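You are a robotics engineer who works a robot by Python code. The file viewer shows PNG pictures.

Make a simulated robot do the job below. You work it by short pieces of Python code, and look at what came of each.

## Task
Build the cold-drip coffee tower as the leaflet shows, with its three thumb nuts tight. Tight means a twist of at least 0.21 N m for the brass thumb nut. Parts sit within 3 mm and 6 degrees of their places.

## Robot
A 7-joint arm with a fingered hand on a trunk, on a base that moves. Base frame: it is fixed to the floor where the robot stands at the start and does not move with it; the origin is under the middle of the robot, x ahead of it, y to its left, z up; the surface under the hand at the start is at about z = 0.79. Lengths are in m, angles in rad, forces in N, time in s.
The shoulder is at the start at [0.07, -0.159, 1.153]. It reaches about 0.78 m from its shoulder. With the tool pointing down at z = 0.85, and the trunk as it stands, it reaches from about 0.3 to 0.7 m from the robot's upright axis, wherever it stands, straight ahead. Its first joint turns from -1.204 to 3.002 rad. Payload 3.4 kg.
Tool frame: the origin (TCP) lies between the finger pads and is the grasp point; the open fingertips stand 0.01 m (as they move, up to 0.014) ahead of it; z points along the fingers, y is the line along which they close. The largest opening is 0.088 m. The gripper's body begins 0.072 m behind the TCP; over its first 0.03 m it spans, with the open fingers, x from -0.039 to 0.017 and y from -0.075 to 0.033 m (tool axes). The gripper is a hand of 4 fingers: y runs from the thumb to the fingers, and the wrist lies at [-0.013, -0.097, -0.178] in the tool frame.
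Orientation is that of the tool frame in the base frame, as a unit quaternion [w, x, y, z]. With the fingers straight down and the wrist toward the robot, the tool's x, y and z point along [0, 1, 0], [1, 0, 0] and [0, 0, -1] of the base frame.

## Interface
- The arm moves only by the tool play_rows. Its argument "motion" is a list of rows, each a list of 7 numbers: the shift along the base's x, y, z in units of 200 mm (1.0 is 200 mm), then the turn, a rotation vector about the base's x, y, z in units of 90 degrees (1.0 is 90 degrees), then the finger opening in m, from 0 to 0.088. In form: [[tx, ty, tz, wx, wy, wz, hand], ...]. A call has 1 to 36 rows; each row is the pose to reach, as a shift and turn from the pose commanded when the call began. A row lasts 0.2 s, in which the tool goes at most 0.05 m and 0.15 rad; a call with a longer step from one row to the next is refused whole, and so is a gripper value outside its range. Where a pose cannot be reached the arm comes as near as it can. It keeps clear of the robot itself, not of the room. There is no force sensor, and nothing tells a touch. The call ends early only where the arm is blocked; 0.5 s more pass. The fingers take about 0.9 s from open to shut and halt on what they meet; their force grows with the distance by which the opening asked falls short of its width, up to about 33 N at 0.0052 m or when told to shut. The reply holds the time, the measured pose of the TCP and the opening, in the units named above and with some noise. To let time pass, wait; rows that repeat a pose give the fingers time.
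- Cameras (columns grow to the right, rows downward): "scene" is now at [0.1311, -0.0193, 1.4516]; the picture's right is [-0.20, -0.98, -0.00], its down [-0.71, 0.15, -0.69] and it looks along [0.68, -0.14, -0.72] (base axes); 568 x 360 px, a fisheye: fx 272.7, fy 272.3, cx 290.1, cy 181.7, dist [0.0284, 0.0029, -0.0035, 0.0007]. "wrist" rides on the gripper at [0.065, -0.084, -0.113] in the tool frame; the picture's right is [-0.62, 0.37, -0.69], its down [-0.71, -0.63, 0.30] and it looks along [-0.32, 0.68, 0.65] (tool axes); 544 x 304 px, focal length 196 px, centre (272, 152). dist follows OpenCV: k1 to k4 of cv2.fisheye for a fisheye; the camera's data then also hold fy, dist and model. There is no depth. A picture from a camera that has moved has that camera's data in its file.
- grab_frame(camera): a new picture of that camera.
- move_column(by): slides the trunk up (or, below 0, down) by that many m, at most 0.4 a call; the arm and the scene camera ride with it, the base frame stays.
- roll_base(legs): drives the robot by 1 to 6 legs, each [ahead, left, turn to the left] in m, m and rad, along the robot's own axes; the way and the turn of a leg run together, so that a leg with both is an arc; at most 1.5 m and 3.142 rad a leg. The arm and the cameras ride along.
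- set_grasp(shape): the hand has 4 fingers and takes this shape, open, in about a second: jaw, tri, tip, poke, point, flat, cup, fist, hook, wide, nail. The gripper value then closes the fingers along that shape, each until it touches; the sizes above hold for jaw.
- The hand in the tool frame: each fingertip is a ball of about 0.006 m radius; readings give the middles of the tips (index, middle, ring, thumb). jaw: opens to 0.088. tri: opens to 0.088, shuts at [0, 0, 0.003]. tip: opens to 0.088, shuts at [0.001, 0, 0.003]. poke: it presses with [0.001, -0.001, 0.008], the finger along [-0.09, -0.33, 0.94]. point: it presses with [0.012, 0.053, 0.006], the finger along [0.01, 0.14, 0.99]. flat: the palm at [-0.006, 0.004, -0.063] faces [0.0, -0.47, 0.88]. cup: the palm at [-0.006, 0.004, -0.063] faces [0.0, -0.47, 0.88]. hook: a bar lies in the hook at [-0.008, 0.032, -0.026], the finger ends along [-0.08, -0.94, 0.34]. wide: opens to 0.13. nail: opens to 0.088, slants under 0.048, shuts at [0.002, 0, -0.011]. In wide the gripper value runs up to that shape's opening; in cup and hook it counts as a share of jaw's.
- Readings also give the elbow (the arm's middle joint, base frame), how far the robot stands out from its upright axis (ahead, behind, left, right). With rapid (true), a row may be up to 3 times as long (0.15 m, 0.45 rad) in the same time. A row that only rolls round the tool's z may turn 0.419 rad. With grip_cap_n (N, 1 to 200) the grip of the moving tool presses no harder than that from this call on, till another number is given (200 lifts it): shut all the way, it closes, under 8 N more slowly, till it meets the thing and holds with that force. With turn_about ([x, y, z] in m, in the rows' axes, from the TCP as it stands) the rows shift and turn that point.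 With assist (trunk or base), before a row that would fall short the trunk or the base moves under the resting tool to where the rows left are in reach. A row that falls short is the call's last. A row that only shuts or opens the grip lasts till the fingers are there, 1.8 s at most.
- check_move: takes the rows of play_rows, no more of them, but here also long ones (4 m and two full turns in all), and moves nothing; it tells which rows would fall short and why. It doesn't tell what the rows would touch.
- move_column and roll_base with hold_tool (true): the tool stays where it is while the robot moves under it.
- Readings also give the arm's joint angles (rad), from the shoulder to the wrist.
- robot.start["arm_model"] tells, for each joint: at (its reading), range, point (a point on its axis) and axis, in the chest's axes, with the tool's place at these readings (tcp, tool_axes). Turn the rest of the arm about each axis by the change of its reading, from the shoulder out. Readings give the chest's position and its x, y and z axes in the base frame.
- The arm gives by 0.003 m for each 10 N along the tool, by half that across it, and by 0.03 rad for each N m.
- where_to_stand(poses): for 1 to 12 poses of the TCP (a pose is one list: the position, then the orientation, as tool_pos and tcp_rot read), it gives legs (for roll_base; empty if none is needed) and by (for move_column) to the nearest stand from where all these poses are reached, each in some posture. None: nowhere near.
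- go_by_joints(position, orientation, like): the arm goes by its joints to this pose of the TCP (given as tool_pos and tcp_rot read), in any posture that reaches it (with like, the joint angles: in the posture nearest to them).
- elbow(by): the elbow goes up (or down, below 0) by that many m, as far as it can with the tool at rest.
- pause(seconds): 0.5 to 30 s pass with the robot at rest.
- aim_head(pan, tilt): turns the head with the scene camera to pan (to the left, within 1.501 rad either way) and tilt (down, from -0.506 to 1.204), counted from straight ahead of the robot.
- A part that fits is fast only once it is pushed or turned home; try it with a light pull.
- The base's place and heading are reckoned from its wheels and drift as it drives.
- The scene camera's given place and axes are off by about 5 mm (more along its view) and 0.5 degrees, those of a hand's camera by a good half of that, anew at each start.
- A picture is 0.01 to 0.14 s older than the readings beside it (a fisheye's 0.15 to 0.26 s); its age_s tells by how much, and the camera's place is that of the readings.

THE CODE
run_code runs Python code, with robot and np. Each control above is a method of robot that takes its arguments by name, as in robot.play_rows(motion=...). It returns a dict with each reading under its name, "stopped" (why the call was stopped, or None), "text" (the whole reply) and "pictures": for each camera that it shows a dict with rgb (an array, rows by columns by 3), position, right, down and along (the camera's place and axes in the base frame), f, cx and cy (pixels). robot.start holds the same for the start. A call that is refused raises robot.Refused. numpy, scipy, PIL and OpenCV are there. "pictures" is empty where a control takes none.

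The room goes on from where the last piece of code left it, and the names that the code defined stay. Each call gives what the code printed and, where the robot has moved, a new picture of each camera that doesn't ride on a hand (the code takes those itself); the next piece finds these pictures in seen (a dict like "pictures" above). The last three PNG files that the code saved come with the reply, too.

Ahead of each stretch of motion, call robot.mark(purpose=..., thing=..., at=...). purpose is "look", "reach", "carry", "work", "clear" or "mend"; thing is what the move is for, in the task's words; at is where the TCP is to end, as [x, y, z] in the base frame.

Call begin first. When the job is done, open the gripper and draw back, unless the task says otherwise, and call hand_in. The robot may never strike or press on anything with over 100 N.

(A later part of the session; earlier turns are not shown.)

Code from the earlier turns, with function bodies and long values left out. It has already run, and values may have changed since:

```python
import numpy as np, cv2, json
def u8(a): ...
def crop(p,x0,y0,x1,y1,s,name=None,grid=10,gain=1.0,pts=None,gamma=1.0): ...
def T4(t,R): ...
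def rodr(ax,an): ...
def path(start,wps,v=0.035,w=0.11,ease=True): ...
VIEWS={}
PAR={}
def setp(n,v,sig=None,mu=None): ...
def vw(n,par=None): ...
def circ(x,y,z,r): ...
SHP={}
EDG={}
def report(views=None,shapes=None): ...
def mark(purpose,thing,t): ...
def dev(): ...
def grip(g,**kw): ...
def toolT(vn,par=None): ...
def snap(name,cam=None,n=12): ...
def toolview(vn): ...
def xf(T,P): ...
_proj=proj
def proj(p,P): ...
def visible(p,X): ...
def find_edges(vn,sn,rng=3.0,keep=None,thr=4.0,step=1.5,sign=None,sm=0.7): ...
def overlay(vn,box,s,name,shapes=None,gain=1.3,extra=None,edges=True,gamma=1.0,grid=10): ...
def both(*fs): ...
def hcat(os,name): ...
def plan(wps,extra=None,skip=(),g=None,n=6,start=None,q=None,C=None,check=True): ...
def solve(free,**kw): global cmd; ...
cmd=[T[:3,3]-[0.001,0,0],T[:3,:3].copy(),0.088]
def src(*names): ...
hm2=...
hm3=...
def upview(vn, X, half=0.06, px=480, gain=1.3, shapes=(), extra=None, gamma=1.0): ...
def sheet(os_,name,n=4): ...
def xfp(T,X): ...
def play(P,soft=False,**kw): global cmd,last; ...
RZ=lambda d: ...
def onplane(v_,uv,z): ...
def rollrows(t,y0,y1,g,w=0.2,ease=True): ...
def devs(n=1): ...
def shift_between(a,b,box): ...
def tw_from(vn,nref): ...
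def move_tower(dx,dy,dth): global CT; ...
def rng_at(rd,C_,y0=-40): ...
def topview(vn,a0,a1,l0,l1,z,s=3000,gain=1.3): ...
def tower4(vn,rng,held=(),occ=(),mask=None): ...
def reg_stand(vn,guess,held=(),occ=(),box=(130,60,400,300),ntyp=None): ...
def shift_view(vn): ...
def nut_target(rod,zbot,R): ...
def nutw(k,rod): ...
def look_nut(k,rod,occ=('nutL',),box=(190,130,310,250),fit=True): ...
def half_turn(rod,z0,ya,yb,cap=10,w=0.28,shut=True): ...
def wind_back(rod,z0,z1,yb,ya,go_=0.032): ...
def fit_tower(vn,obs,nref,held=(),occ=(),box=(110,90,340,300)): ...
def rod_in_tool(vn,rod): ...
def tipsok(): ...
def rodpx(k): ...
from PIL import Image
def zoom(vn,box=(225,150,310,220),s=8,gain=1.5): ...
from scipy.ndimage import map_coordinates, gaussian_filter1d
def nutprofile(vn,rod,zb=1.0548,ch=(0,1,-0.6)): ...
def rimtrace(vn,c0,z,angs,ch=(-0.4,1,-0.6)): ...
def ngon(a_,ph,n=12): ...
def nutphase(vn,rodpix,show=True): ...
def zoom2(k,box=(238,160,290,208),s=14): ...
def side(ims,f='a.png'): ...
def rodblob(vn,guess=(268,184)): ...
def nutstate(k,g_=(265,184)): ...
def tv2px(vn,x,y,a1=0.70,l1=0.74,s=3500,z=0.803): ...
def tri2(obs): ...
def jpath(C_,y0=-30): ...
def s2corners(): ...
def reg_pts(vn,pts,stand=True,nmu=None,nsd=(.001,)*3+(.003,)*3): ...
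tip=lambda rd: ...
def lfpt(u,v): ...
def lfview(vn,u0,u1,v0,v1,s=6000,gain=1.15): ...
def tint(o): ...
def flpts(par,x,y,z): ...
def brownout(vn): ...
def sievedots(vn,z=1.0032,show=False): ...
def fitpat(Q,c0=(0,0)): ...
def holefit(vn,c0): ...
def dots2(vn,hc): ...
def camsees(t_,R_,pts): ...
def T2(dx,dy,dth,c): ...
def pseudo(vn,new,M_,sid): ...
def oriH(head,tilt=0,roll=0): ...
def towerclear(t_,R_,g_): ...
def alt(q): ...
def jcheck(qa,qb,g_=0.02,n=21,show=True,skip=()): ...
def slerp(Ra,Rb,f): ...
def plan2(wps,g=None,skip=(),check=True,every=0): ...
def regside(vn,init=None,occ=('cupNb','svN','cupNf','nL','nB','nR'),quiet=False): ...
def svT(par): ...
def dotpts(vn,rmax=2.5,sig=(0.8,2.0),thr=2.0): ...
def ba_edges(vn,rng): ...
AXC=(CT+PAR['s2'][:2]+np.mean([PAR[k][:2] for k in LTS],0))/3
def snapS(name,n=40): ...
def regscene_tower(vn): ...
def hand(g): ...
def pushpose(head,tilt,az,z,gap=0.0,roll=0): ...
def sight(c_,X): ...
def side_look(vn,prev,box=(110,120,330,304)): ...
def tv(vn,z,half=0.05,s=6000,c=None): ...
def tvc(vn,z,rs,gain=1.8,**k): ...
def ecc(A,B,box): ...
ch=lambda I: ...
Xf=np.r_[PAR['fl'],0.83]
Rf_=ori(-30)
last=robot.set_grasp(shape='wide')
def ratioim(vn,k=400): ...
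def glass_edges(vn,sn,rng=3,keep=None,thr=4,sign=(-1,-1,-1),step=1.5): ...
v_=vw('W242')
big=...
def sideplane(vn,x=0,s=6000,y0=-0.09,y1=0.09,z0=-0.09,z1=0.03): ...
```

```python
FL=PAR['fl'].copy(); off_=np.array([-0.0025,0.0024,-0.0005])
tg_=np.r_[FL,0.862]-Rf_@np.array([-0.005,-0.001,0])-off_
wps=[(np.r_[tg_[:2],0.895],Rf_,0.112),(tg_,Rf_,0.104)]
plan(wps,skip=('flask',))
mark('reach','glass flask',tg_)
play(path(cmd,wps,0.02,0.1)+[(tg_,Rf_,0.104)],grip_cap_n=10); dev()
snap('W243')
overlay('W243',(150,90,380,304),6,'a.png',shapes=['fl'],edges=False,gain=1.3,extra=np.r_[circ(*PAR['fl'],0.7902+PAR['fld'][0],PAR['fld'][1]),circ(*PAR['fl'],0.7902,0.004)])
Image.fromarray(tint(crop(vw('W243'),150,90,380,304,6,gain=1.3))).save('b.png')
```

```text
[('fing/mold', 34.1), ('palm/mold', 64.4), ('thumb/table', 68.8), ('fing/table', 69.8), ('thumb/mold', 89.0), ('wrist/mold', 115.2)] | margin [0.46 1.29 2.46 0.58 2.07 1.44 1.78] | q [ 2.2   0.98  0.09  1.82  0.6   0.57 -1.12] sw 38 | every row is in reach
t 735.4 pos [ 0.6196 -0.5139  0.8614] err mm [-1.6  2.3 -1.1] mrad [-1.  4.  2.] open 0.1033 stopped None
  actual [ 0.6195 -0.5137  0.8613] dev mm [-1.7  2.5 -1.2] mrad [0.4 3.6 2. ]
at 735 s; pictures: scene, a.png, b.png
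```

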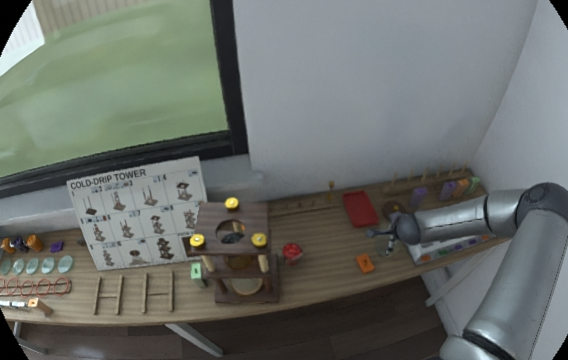

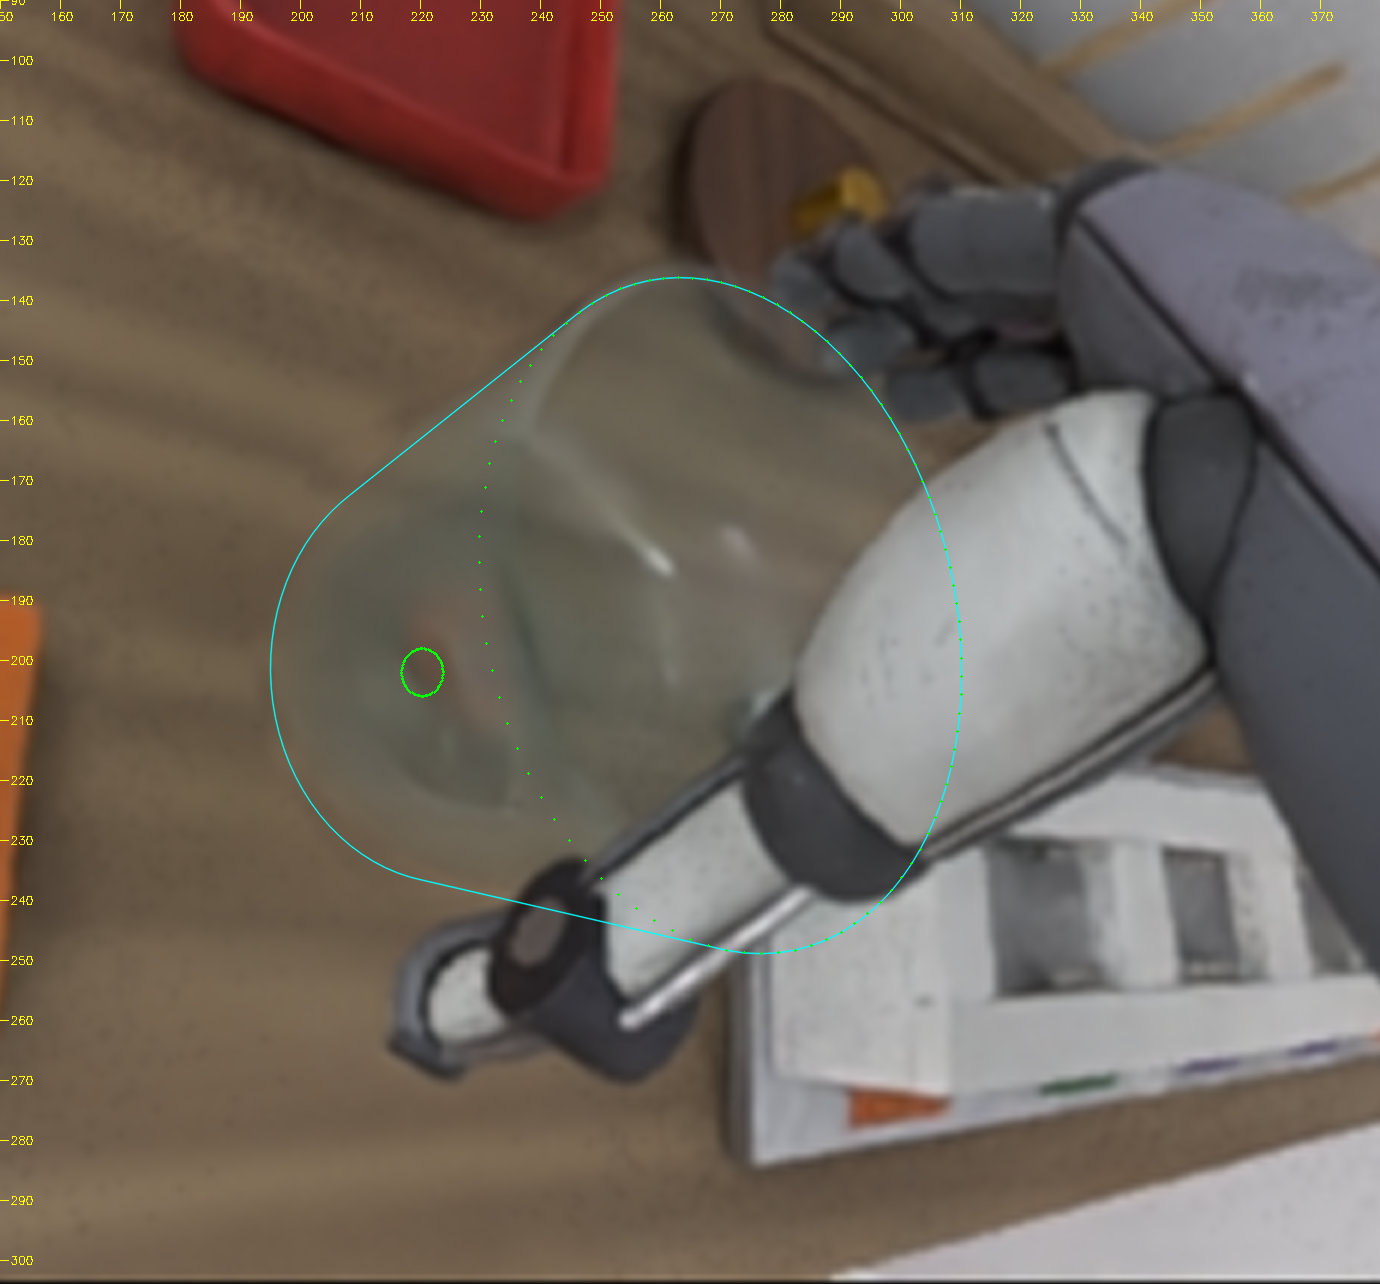

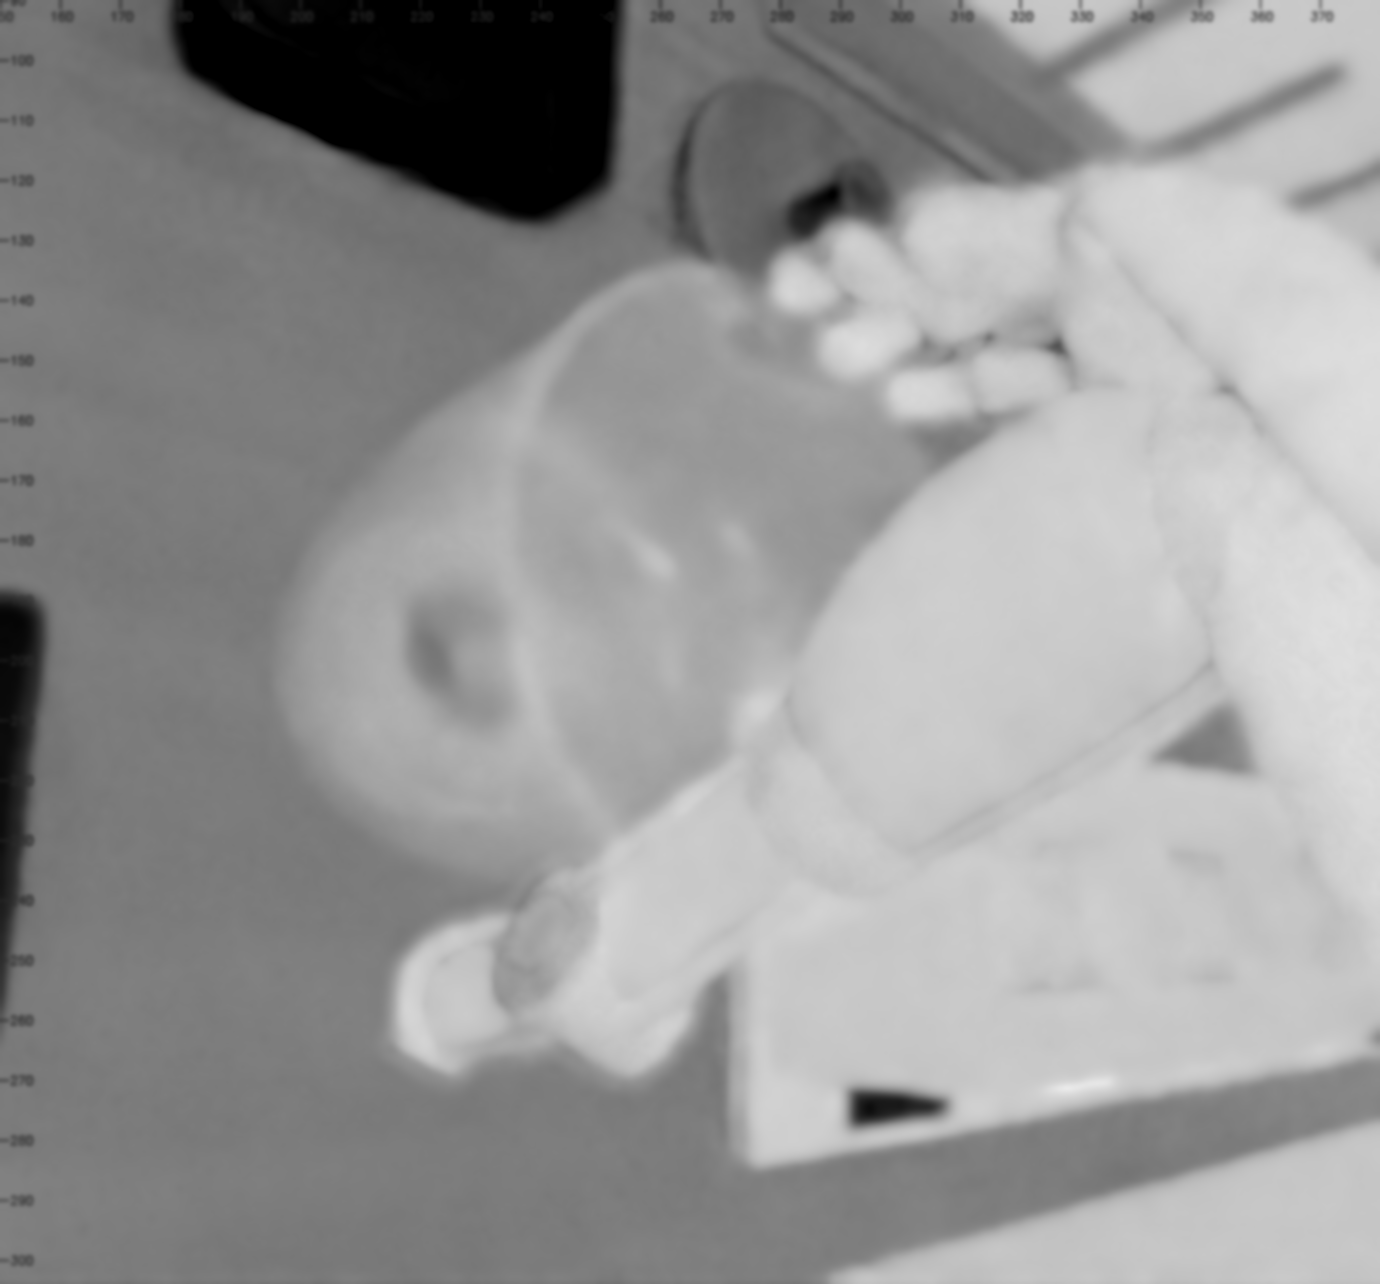

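```python
def ridge(vn,X,rng=5,keep=None,thr=2.0,im=None):
    v_=vw(vn); uv=_proj(v_,X); t=np.roll(uv,-1,0)-np.roll(uv,1,0); t/=np.linalg.norm(t,axis=1)[:,None]; n=np.c_[t[:,1],-t[:,0]]
    if np.mean(np.sum(n*(uv-uv.mean(0)),1))<0: n=-n
    g=ratioim(vn)[...,0] if im is None else im; d=np.arange(-rng-3,rng+3.01,0.125); pr=0
    for o in (-1.5,-0.75,0,0.75,1.5):
        Y=uv[:,None]+n[:,None]*d[None,:,None]+t[:,None]*o; pr=pr+map_coordinates(g,[Y[...,1],Y[...,0]],order=3,mode='nearest')/5
    c=pr[:,24:-24]-np.maximum(pr[:,:-48],pr[:,48:]); i=c.argmax(1); m=c.max(1); e=uv+n*d[24:-24][i][:,None]
    ok=(m>thr)&(i>0)&(i<c.shape[1]-1)
    if keep is not None: ok&=keep(e,n)
    return e[ok],n[ok]
setp('flr',[*PAR['fl'],0.8745,0.0395],[0.01,0.01,0.01,0.01]); SHP['flr']=(['flr'],lambda par:circ(*par['flr']))
PAR['n_W243'][:]=PAR['n_W242']
k242=lambda e,n:~((e[:,0]>231)&(e[:,1]>205))&~((e[:,0]>245)&(e[:,1]<166))
k243=lambda e,n:(e[:,0]<268)&(e[:,1]<226)
for rng_ in (6,3,2):
    for vn_,k_ in (('W242',k242),('W243',k243)): EDG[vn_,'flr']=ridge(vn_,circ(*PAR['flr']),rng_,k_)
    solve(['flr'],shapes=['flr'])
report(shapes=['flr'])
hcat([overlay('W242',(170,140,280,255),7,None,shapes=['flr'],gain=1.5),overlay('W243',(190,125,320,255),7,None,shapes=['flr'],gain=1.5)],'a.png')
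for vn_ in ('W242','W243'): print(vn_,xf(np.linalg.inv(toolT(vn_)),PAR['flr'][:3])*1000)
```

```text
flr [ 0.6142 -0.514   0.8756  0.0386] sd [0.2 0.5 0.7 0.2]
cost 135 n 99
flr [ 0.6142 -0.514   0.8756  0.0387] sd [0.2 0.5 0.6 0.2]
cost 90 n 98
flr [ 0.6142 -0.5141  0.8755  0.0387] sd [0.2 0.5 0.6 0.2]
cost 73 n 96
('W242', 'flr') 61 mean -0.00 mad 0.37; ('W243', 'flr') 31 mean 0.20 mad 0.32; 
W242 [-4.5228521   3.23482874 52.97981365]
W243 [ -3.3526223   -1.8379854  -14.62725462]
at 735 s; pictures: a.png
```

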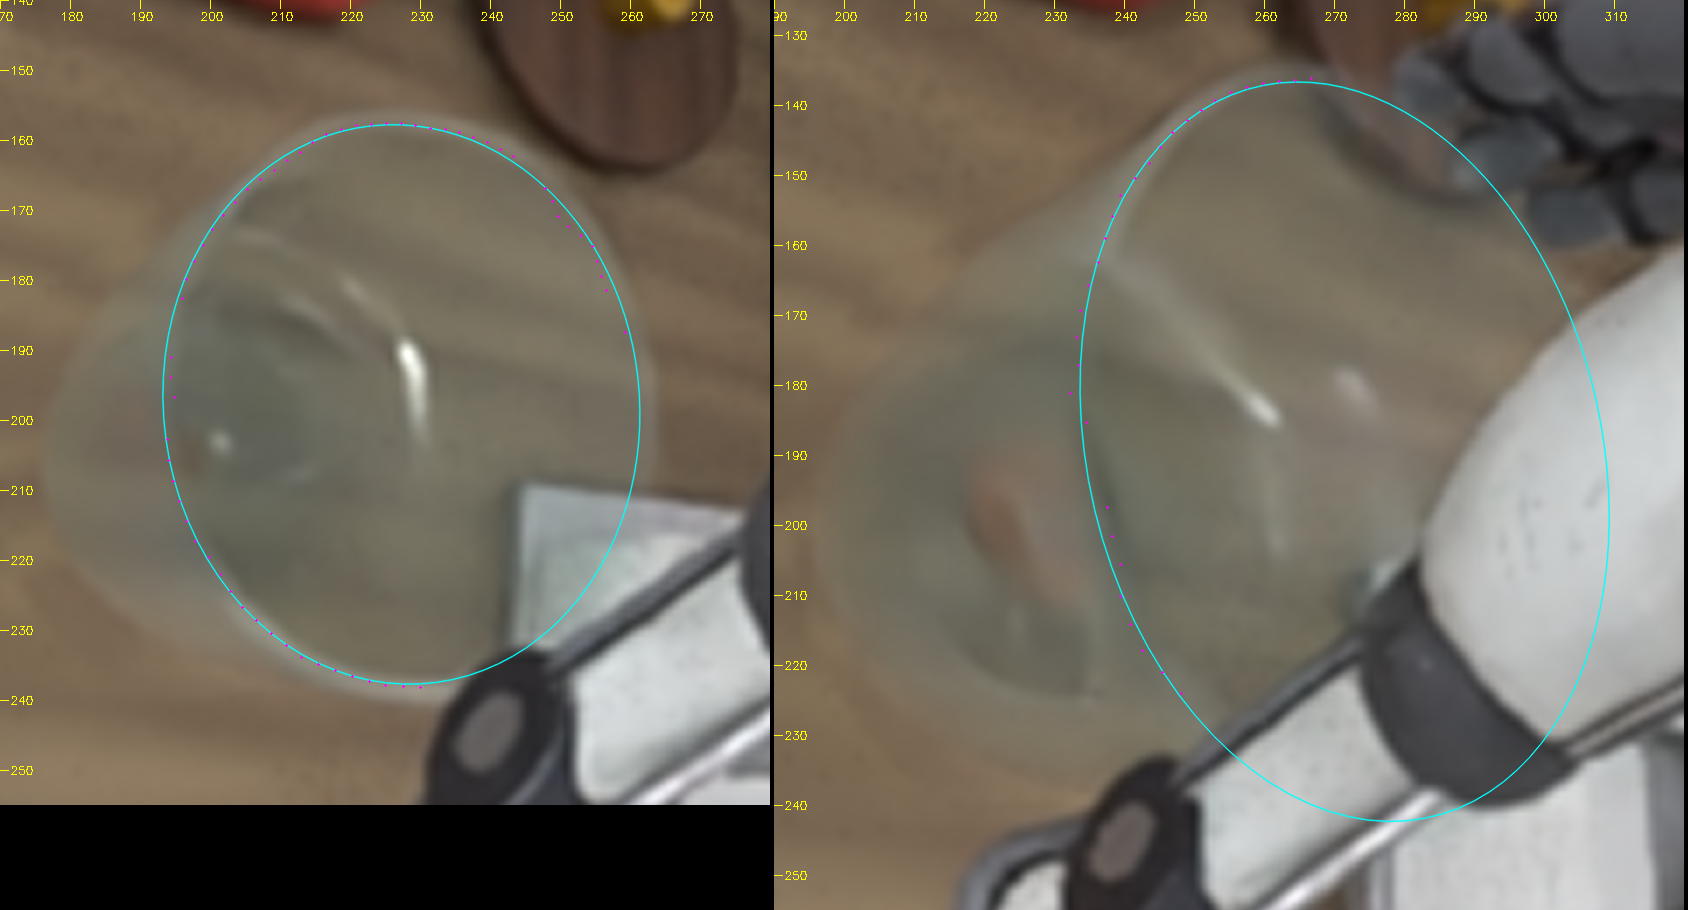

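```python
mark('reach','glass flask',cmd[0])
grip(0.0,grip_cap_n=7.5); print(last['fingertips'])
snap('W244')
hcat([crop(vw('W244'),180,115,330,280,6,gain=1.4),tint(crop(vw('W244'),180,115,330,280,6,gain=1.4))],'a.png')
```

```text
t 736.8 pos [ 0.6196 -0.512   0.8618] err mm [-1.6  4.2 -0.7] mrad [-1.  4.  2.] open 0.0832 stopped None
[[0.0055, 0.0489, 0.0013], [-0.0088, 0.0468, 0.0041], [-0.0233, 0.0454, -0.0011], [0.0004, -0.0479, 0.0025]]
at 737 s; pictures: scene, a.png
```

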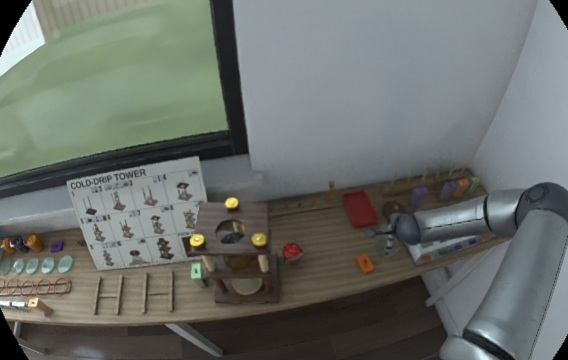

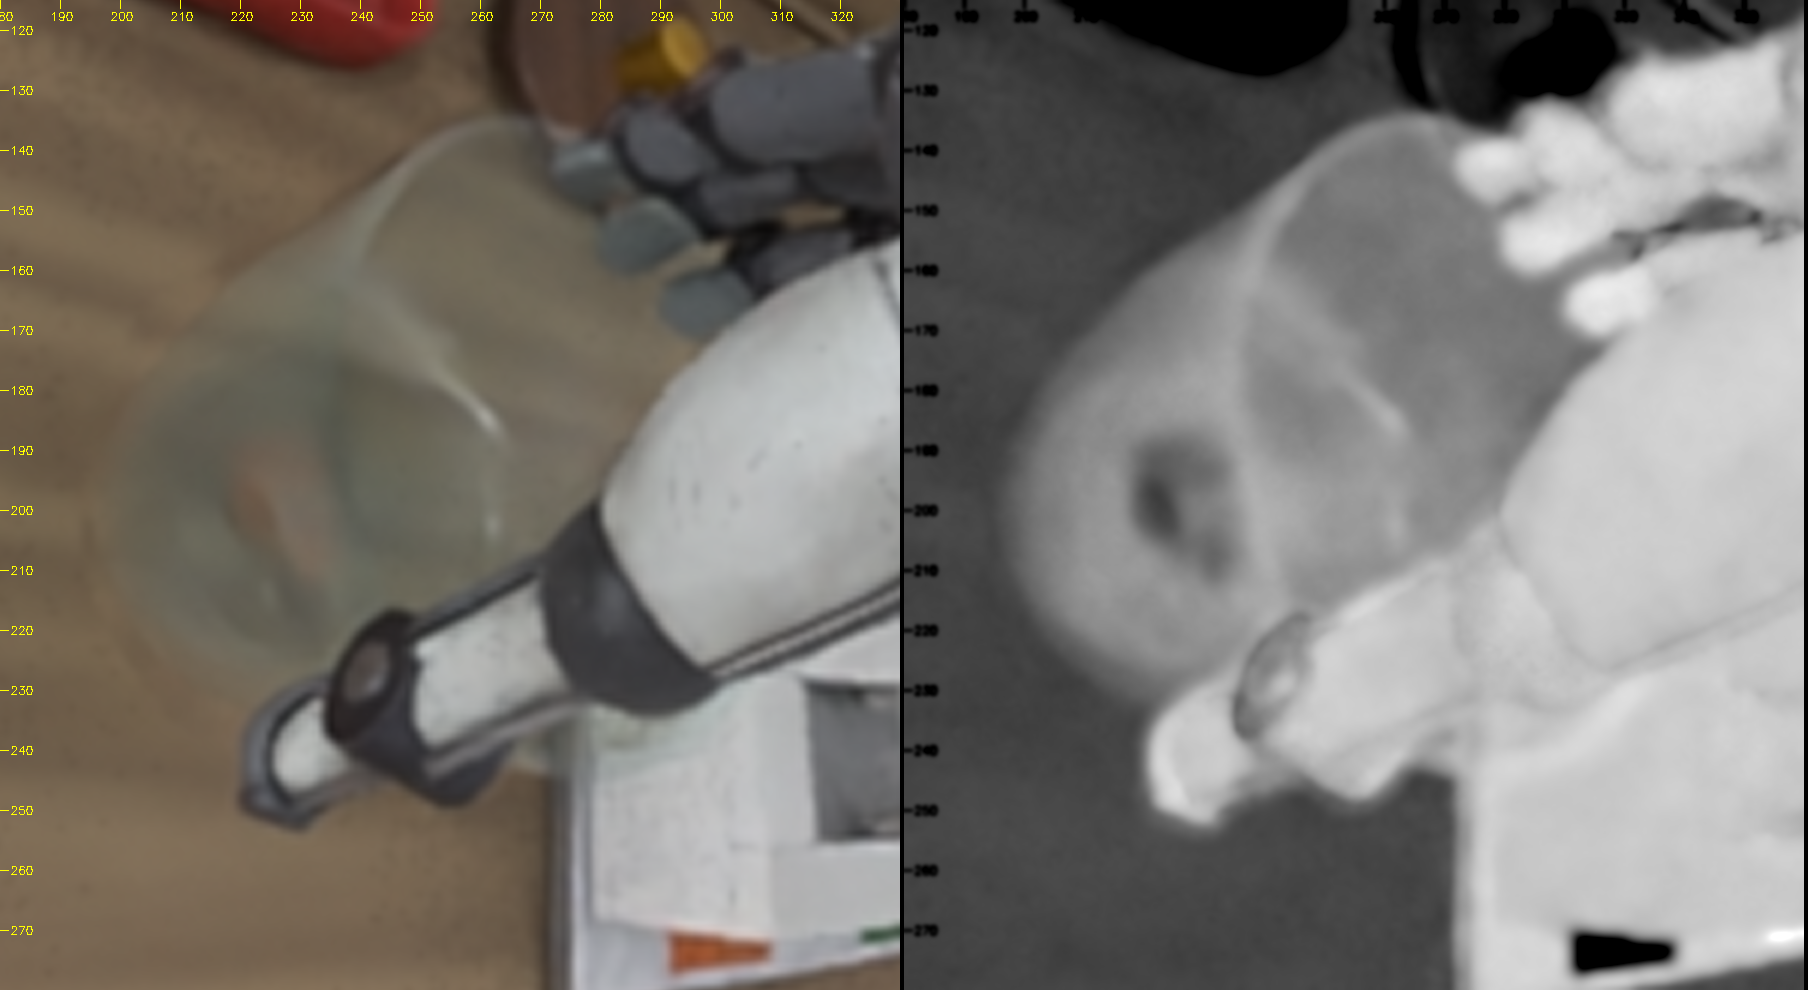

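```python
mark('carry','glass flask',np.r_[AXC,1.11])
t_=cmd[0].copy()
play([(t_+[0,0,dz],Rf_,0.0) for dz in (0.002,0.007,0.014,0.022,0.028)],grip_cap_n=10); print(last['fingertips'])
snap('W245')
hcat([crop(vw('W245'),180,115,330,280,6,gain=1.4),tint(crop(vw('W245'),180,115,330,280,6,gain=1.4))],'a.png')
```

```text
t 738.3 pos [ 0.6208 -0.5127  0.8894] err mm [-0.4  3.6 -1.1] mrad [-1.  4.  2.] open 0.0799 stopped None
[[0.0061, 0.0483, 0.0035], [-0.0095, 0.0462, 0.0028], [-0.0226, 0.043, -0.0001], [0.0004, -0.0479, 0.0025]]
at 738 s; pictures: scene, a.png
```

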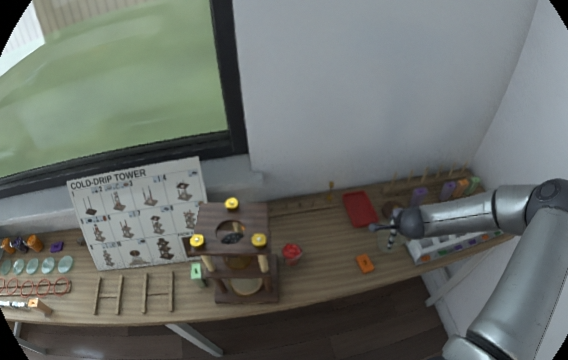

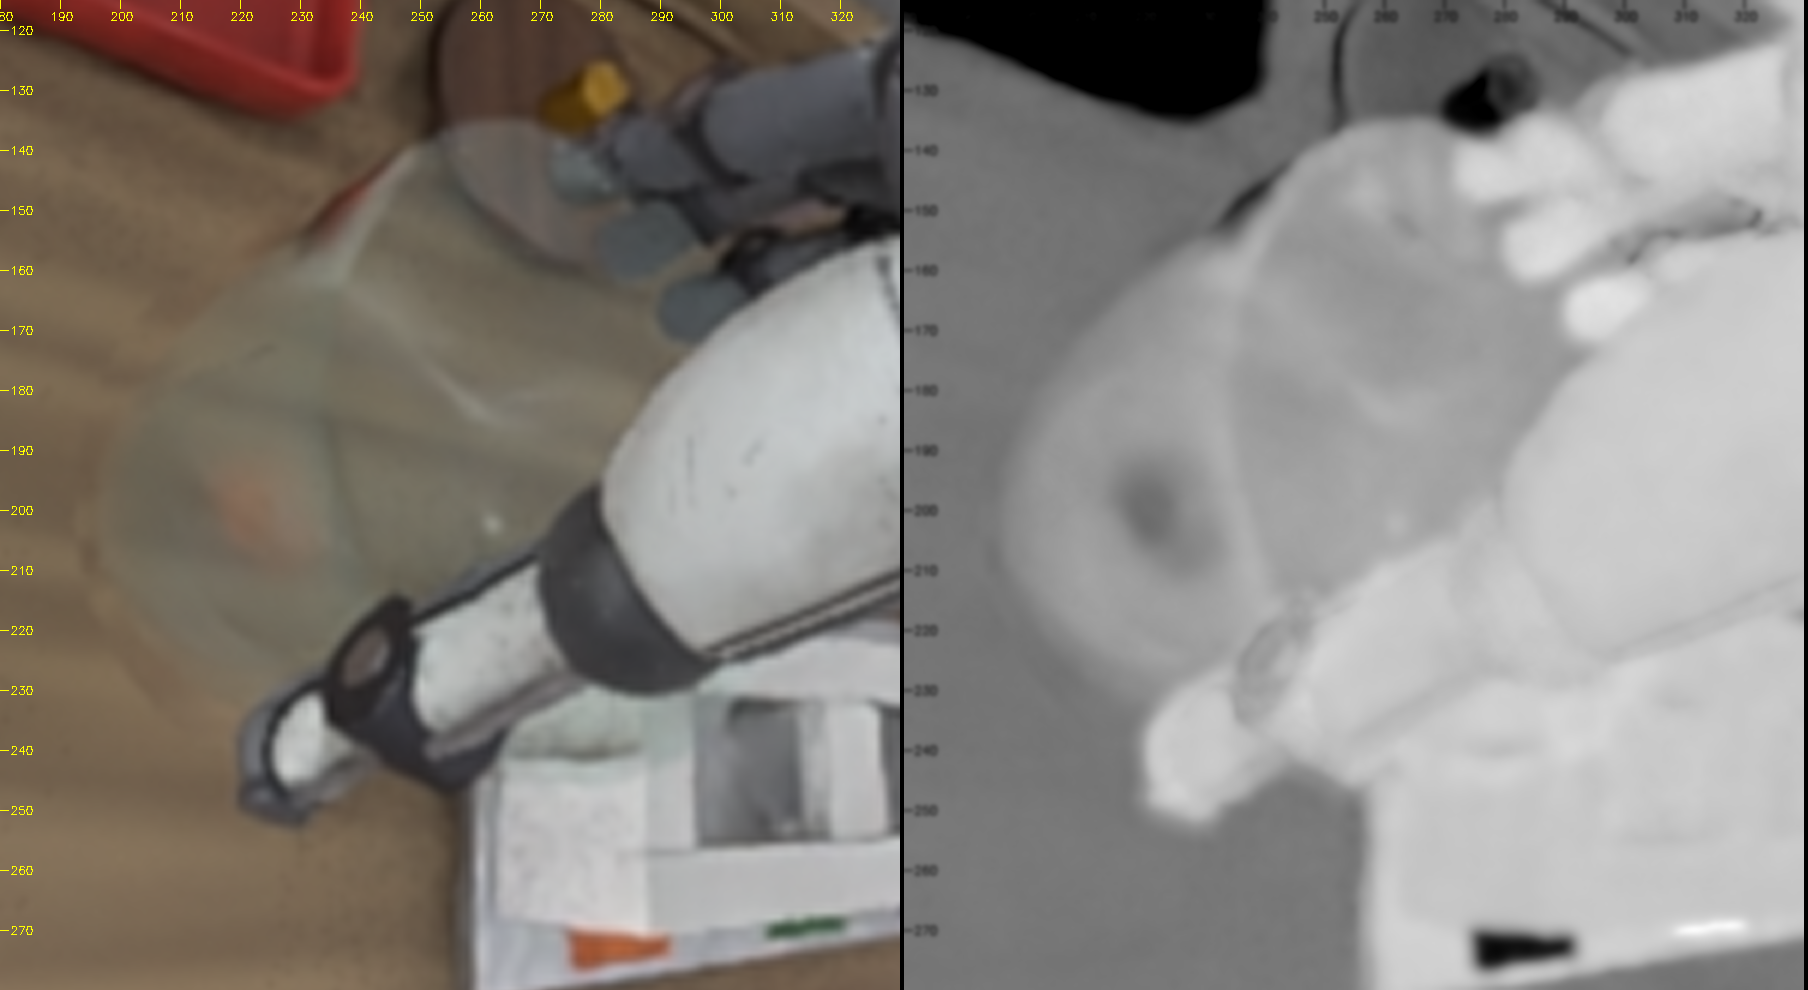

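```python
Xb=np.r_[PAR['fl'],0.80]
lst=[]
for vn_,p_ in VIEWS.items():
    if vn_[0]!='W' or int(''.join(c for c in vn_[1:] if c.isdigit()) or 0)>243: continue
    v_=vw(vn_); 
    if not visible(v_,Xb[None])[0]: continue
    u_=proj(v_,Xb)
    if not(4<u_[0]<540 and 4<u_[1]<300): continue
    d_=Xb-v_['position']; lst.append((round(np.degrees(np.arcsin(-d_[2]/np.linalg.norm(d_)))),vn_,round(float(d_@v_['along']/196*1000),2),u_.round().tolist(),bool(hm2(u_[None],None)[0])))
lst.sort(); print([l for l in lst if l[0]<40])
def axplane(vn,c,r0=-0.06,r1=0.06,z0=0.775,z1=0.895,s=4000,gain=1.3,tinted=False):
    v_=vw(vn); d=np.r_[c,0]-v_['position']; d[2]=0; d/=np.linalg.norm(d); rt=np.cross(d,[0,0,1.]); zz,rr=np.meshgrid(np.arange(z1,z0,-1/s),np.arange(r0,r1,1/s),indexing='ij')
    X=np.r_[c,0]+rr[...,None]*rt+zz[...,None]*np.array([0,0,1.]); uv=_proj(v_,X.reshape(-1,3)).reshape(*zz.shape,2).astype(np.float32)
    im=ratioim(vn,330) if tinted else VIEWS[vn]['rgb'].astype(np.float32)*gain
    o=u8(np.clip(cv2.remap(im.astype(np.float32),uv[...,0],uv[...,1],cv2.INTER_CUBIC),0,255)).copy()
    for r in np.arange(r0,r1,0.01): cv2.line(o,(int((r-r0)*s),0),(int((r-r0)*s),8),(255,255,0),1); cv2.putText(o,'%d'%round(r*1000),(int((r-r0)*s)-8,20),0,0.35,(255,255,0),1)
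    for z in np.arange(np.ceil(z0*100)/100,z1,0.01): cv2.line(o,(0,int((z1-z)*s)),(8,int((z1-z)*s)),(255,255,0),1); cv2.putText(o,'%.2f'%z,(10,int((z1-z)*s)+4),0,0.35,(255,255,0),1)
    cv2.putText(o,vn,(200,40),0,0.6,(255,0,0),1); return o
vs_=[l[1] for l in lst if l[4] and l[0]<40][:16]
sheet([axplane(v_,PAR['fl']) for v_ in vs_],'a.png')
```

```text
[(15, 'W12', 2.21, [400.0, 233.0], False), (15, 'W21', 3.4, [414.0, 284.0], False), (17, 'W11', 2.17, [395.0, 260.0], False), (17, 'W13', 2.27, [391.0, 235.0], False), (20, 'W101', 1.6, [356.0, 164.0], False), (20, 'W102', 1.6, [356.0, 164.0], False), (21, 'W17', 2.25, [376.0, 263.0], False), (21, 'W19', 2.28, [376.0, 260.0], False), (21, 'W91', 1.98, [342.0, 243.0], True), (21, 'W92', 1.89, [361.0, 235.0], False), (21, 'W93', 1.9, [362.0, 235.0], False), (22, 'W28', 2.44, [366.0, 239.0], False), (22, 'W8', 1.2, [368.0, 253.0], False), (23, 'W100', 1.68, [344.0, 167.0], False), (23, 'W16', 2.31, [371.0, 261.0], False), (23, 'W27', 2.44, [366.0, 239.0], False), (23, 'W9', 1.2, [365.0, 255.0], False), (24, 'W18', 2.34, [363.0, 264.0], False), (24, 'W20', 2.53, [362.0, 243.0], False), (24, 'W25', 2.57, [357.0, 233.0], False), (24, 'W26', 2.48, [362.0, 239.0], False), (24, 'W6', 1.2, [365.0, 260.0], False), (25, 'W10', 1.25, [355.0, 253.0], True), (25, 'W29', 2.55, [356.0, 242.0], False), (25, 'W5', 1.22, [357.0, 260.0], True), (27, 'W85', 2.85, [324.0, 184.0], False), (28, 'W84', 2.8, [332.0, 217.0], False), (29, 'W136', 4.07, [324.0, 209.0], False), (29, 'W7', 1.29, [340.0, 258.0], True), (30, 'W123', 3.41, [311.0, 197.0], False), (30, 'W82', 2.84, [332.0, 213.0], False), (30, 'W83', 2.85, [331.0, 213.0], False), (30, 'W87', 2.76, [334.0, 229.0], True), (30, 'W88', 2.76, [333.0, 229.0], True), (30, 'W89', 2.76, [333.0, 228.0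], True), (30, 'W97', 2.54, [331.0, 271.0], True), (30, 'W98', 2.54, [330.0, 271.0], True), (31, 'W104', 2.96, [323.0, 209.0], False), (31, 'W105', 2.93, [326.0, 209.0], False), (32, 'W81', 2.94, [321.0, 215.0], False), (32, 'W86', 3.11, [306.0, 182.0], False), (33, 'W103', 1.94, [309.0, 181.0], False), (33, 'W114', 3.1, [308.0, 208.0], False), (33, 'W175', 3.13, [324.0, 245.0], True), (33, 'W176', 3.15, [323.0, 241.0], True), (33, 'W94', 2.17, [314.0, 242.0], True), (34, 'W122', 3.61, [295.0, 199.0], False), (34, 'W126', 2.04, [317.0, 295.0], True), (34, 'W96', 2.7, [313.0, 271.0], True), (35, 'W164', 3.5, [320.0, 147.0], False), (35, 'W177', 3.13, [315.0, 259.0], True), (35, 'W194', 3.3, [296.0, 161.0], False), (35, 'W195', 3.3, [296.0, 161.0], False), (35, 'W90', 2.97, [307.0, 235.0], False), (35, 'W95', 2.74, [308.0, 271.0], True), (35, 'W99', 2.79, [309.0, 260.0], True), (36, 'W134', 2.99, [292.0, 189.0], False), (36, 'W166', 3.04, [233.0, 54.0], True), (36, 'W168', 2.61, [186.0, 19.0], True), (36, 'W190', 3.14, [309.0, 216.0], False), (36, 'W192', 3.09, [307.0, 215.0], False), (36, 'W193', 3.1, [308.0, 215.0], False), (36, 'W196', 3.29, [282.0, 131.0], False), (36, 'W197', 3.29, [282.0, 131.0], False), (36, 'W201', 3.11, [309.0, 215.0], False), (36, 'W203', 3.09, [308.0, 216.0], False), (36, 'W207', 3.16, [263.0, 104.0], True), (36, 'W208', 2.93, [309.0, 246.0], True), (36, 'W209', 2.93, [309.0, 245.0], True), (36, 'W210', 3.24, [304.0, 188.0], False), (36, 'W211', 3.32, [294.0, 159.0], False), (36, 'W212', 3.31, [293.0, 156.0], False), (37, 'W106', 3.07, [307.0, 227.0], False), (37, 'W121', 3.76, [284.0, 202.0], False), (37, 'W165', 3.06, [232.0, 55.0], True), (37, 'W184', 3.15, [314.0, 213.0], False), (37, 'W191', 3.22, [303.0, 214.0], False), (37, 'W198', 3.03,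 [247.0, 84.0], True), (37, 'W199', 3.01, [245.0, 83.0], True), (37, 'W204', 3.09, [255.0, 94.0], True), (38, 'W113', 3.31, [291.0, 211.0], False), (38, 'W118', 3.82, [280.0, 202.0], False), (38, 'W119', 3.81, [280.0, 202.0], False), (38, 'W120', 3.81, [281.0, 202.0], False), (38, 'W154', 2.68, [301.0, 293.0], True), (38, 'W185', 2.97, [238.0, 74.0], True), (38, 'W232', 3.07, [289.0, 176.0], False), (38, 'W4', 1.44, [307.0, 264.0], True), (39, 'W222', 3.05, [292.0, 196.0], False), (39, 'W230', 2.88, [298.0, 222.0], False), (39, 'W231', 3.08, [290.0, 176.0], False), (39, 'W233', 3.06, [269.0, 130.0], True)]
at 738 s; pictures: a.png
```

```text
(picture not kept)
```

```python
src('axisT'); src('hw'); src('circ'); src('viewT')
# better profile
setp('fle',[0.0845,0.0405,0.019,0.033,0.026,0.038,0.025],[0.003,0.002,0.002,0.003,0.003,0.002,0.002])
def flprof(par):
    h,r,z1,r1,z2,r2,rf=par['fle']; return [(r,h),(r,h-0.003),(r2,z2),((r1+r2)/2+0.001,(z1+z2)/2-0.001),(r1,z1),(rf,0.0)]
SHP['fl2']=(['fl','fle'],lambda par:np.concatenate([circ(*par['fl'],0.7902+z,r) for r,z in flprof(par)]))
kh=lambda vn_:both(brownout(vn_),hm3)
VF=['W1','W2','W4','W30','W242','W243','W5','W10','W7','W97','W98']
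for rng_ in (3,2,2):
    for vn_ in VF:
        kk=kh(vn_) if vn_ not in('W242','W243') else brownout(vn_)
        if vn_ in ('W5','W10','W7'): kk=both(brownout(vn_),lambda e,n:e[:,0]<365)
        glass_edges(vn_,'fl2',rng_,keep=kk,thr=5)
    solve(['fl','fle']+['n_'+v for v in VF],shapes=['fl2'],show=['fl','fle'])
report(shapes=['fl2'])
for vn_ in VF: print(vn_,(PAR['n_'+vn_]*1000).round(1))
sheet([upview(v_,Xf,0.065,480,1.2,shapes=['fl2']) for v_ in VF[:8]],'a.png')
```

```text
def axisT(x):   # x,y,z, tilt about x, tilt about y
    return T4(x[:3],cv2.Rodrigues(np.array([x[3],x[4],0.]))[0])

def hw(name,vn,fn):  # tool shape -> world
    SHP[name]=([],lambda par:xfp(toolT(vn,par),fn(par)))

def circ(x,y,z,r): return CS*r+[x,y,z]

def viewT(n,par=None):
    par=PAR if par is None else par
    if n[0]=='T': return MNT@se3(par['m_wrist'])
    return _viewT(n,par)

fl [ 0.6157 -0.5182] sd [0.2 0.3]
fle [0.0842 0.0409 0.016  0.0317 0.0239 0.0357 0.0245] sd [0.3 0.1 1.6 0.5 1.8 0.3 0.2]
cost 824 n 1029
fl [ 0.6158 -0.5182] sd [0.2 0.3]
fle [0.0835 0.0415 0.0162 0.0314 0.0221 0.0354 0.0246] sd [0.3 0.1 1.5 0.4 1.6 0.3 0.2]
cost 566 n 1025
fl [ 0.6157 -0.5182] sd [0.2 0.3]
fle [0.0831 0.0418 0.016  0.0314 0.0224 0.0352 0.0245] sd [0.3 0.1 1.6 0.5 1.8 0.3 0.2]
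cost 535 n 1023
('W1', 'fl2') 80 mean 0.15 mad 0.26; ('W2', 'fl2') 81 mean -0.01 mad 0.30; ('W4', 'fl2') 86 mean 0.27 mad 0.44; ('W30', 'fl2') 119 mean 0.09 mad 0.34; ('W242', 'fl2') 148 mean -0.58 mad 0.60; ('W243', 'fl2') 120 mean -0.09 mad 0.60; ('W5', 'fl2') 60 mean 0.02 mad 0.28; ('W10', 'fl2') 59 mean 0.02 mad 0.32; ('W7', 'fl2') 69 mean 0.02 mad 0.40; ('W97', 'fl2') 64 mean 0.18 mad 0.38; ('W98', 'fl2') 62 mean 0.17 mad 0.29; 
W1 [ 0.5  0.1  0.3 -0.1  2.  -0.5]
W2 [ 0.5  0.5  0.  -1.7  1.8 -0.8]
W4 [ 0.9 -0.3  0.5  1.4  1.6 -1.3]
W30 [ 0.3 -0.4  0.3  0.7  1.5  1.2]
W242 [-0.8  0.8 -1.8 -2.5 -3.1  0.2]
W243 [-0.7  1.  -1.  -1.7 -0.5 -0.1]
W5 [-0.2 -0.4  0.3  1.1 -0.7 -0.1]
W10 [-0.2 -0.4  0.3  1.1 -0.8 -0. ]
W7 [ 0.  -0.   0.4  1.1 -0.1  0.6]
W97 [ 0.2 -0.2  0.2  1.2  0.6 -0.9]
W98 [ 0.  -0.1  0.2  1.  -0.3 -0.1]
at 738 s; pictures: a.png
```

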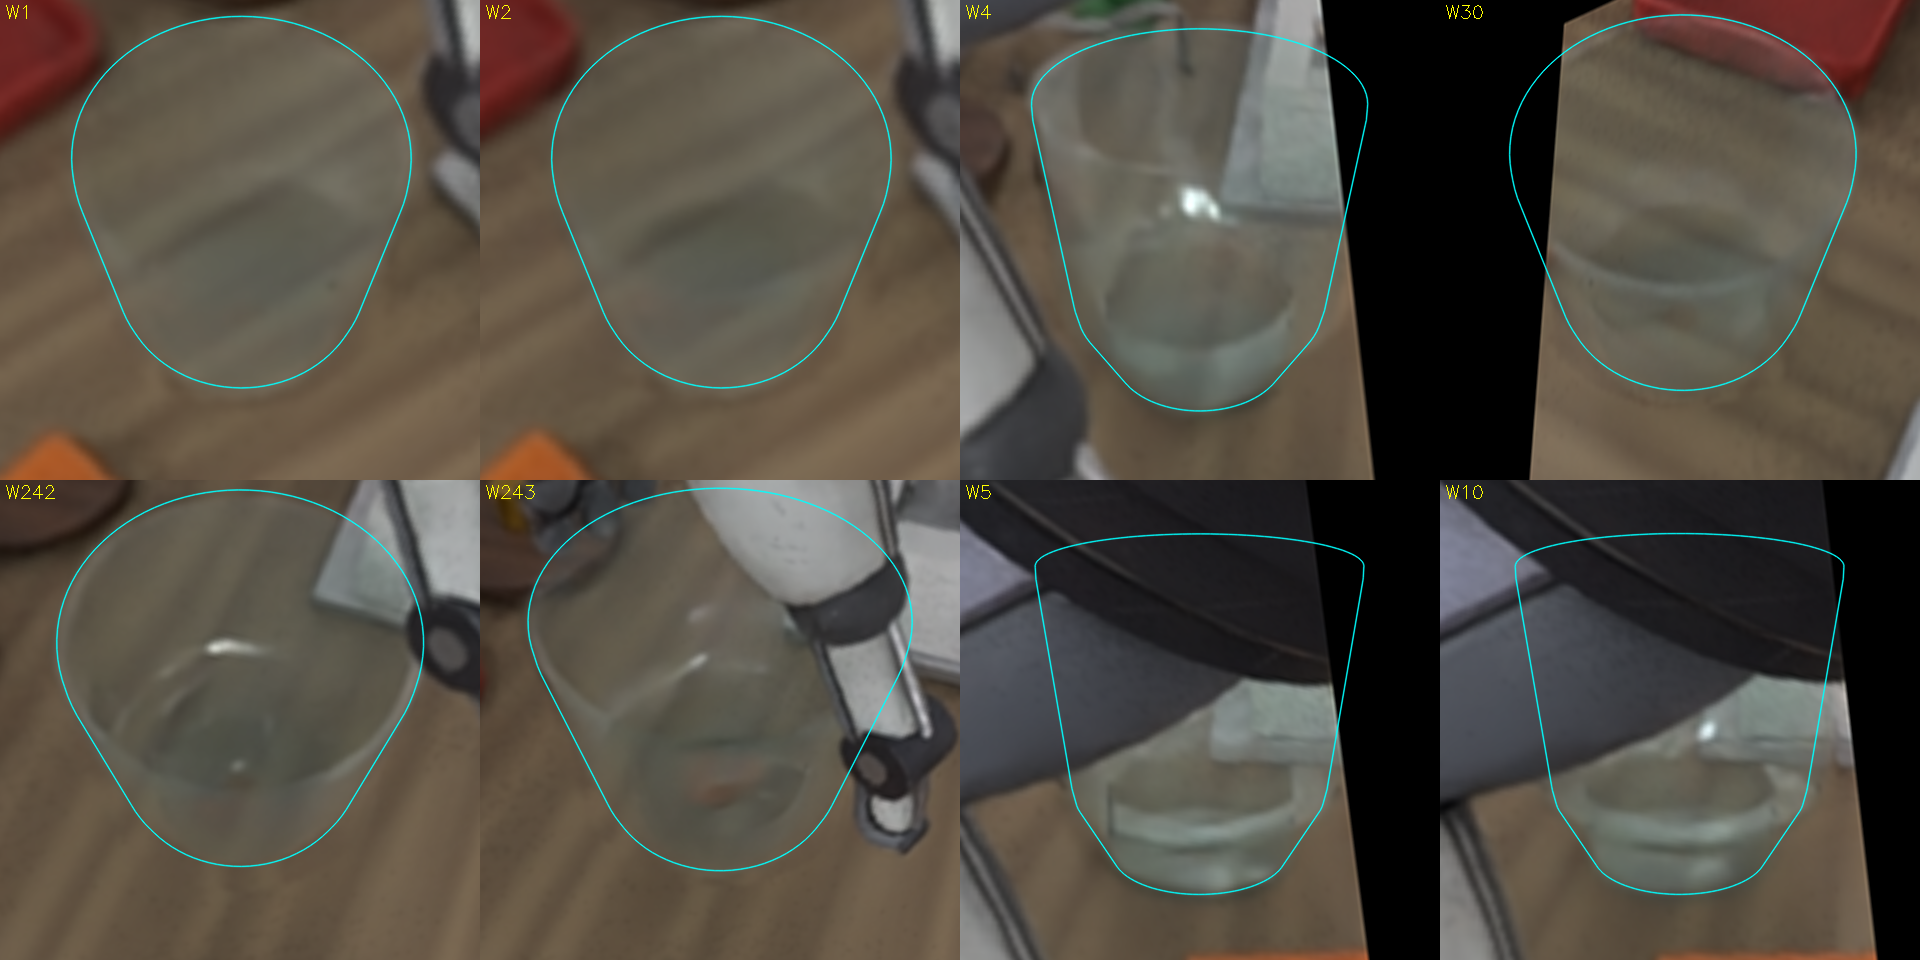

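```python
setp('flq',[0.0845,0.0387],[0.003,0.002]); SHP['flr']=(['fl','flq'],lambda par:circ(*par['fl'],0.7902+par['flq'][0],par['flq'][1]))
solve(['fl','fle','flq']+['n_'+v for v in VF],shapes=['fl2','flr'],show=['fl','fle','flq']); report(shapes=['flr'])
X243=xf(np.linalg.inv(toolT('W243')),np.r_[PAR['fl'],0.7902]); print('foot in tool',X243*1000,'axis',(toolT('W243')[:3,:3].T@[0,0,1.]).round(4),(PAR['n_W243']*1000).round(1),(PAR['n_W242']*1000).round(1))
# held: parameters = grip point (x,y) at tool z=0, foot depth, tilts
def flT(h): 
    R_=rodr([1,0,0],h[3])@rodr([0,1,0],h[4]); return T4(np.array([h[0],h[1],0])+R_@[0,0,h[2]],R_@np.diag([1,-1,-1.]))
SHP['flH']=(['flh'],lambda par:xfp(flT(par['flh']),np.concatenate([circ(0,0,z,r) for r,z in flprof(par)])))
SHP['flHr']=(['flh'],lambda par:xfp(flT(par['flh']),circ(0,0,*par['flq'])))
def fit_flh(vn,keep=None,show=True,rngs=(3,2,2)):
    tn=toolview(vn); kk=(lambda e,n:(e[:,0]<255)&(e[:,1]<227)); kk=kk if keep is None else both(kk,keep)
    for rng_ in rngs:
        glass_edges(tn,'flH',rng_,keep=both(brownout(tn),kk),thr=5); EDG[tn,'flHr']=ridge(tn,SHP['flHr'][1](PAR),rng_,lambda e,n:(e[:,0]<262)&(e[:,1]<212))
        solve(['flh'],views=[tn],shapes=['flH','flHr'],show=False)
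    print(vn,'flh',(PAR['flh']*1000).round(1),'foot',(flT(PAR['flh'])[:3,3]*1000).round(1)); report(views=[tn])
    return overlay(tn,(185,120,315,260),5,None,shapes=['flH','flHr'],gain=1.4)
os_=[]
for vn_ in ('W243','W244','W245'):
    setp('flh',[X243[0],X243[1],X243[2],0,0],[0.004,0.004,0.0004,0.004,0.004 if vn_!='W245' else 0.01]); os_.append(fit_flh(vn_))
hcat(os_,'a.png')
```

```text
fl [ 0.6157 -0.5181] sd [0.2 0.3]
fle [0.0833 0.0418 0.0169 0.0318 0.0226 0.0351 0.0246] sd [0.3 0.1 1.7 0.5 1.9 0.4 0.2]
flq [0.0819 0.0399] sd [0.3 0.1]
cost 666 n 1117
('W242', 'flr') 61 mean 0.20 mad 0.38; ('W243', 'flr') 31 mean 0.29 mad 0.40; 
foot in tool [-5.36295585  1.07236715 70.3959391 ] axis [-0.0023 -0.0041 -1.    ] [-1.2  1.3 -0.7 -1.5  0.3 -0.2] [-0.3  0.7 -1.8 -2.5 -2.9  0.1]
W243 flh [-5.3  0.2 70.1  7.4  0.7] foot [-5.3 -0.3 70.1]
('T243', 'flHr') 25 mean 0.02 mad 0.36; ('T243', 'flH') 81 mean -0.09 mad 0.54; 
W244 flh [-5.8  0.6 70.2  2.3 -1.3] foot [-5.9  0.5 70.2]
('T244', 'flHr') 22 mean 0.05 mad 0.37; ('T244', 'flH') 80 mean 0.09 mad 0.47; 
W245 flh [-5.6 -0.2 70.6 -3.8 -4.6] foot [-5.9  0.1 70.6]
('T245', 'flHr') 25 mean -0.14 mad 0.69; ('T245', 'flH') 75 mean 0.16 mad 0.54;
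at 738 s; pictures: a.png
```

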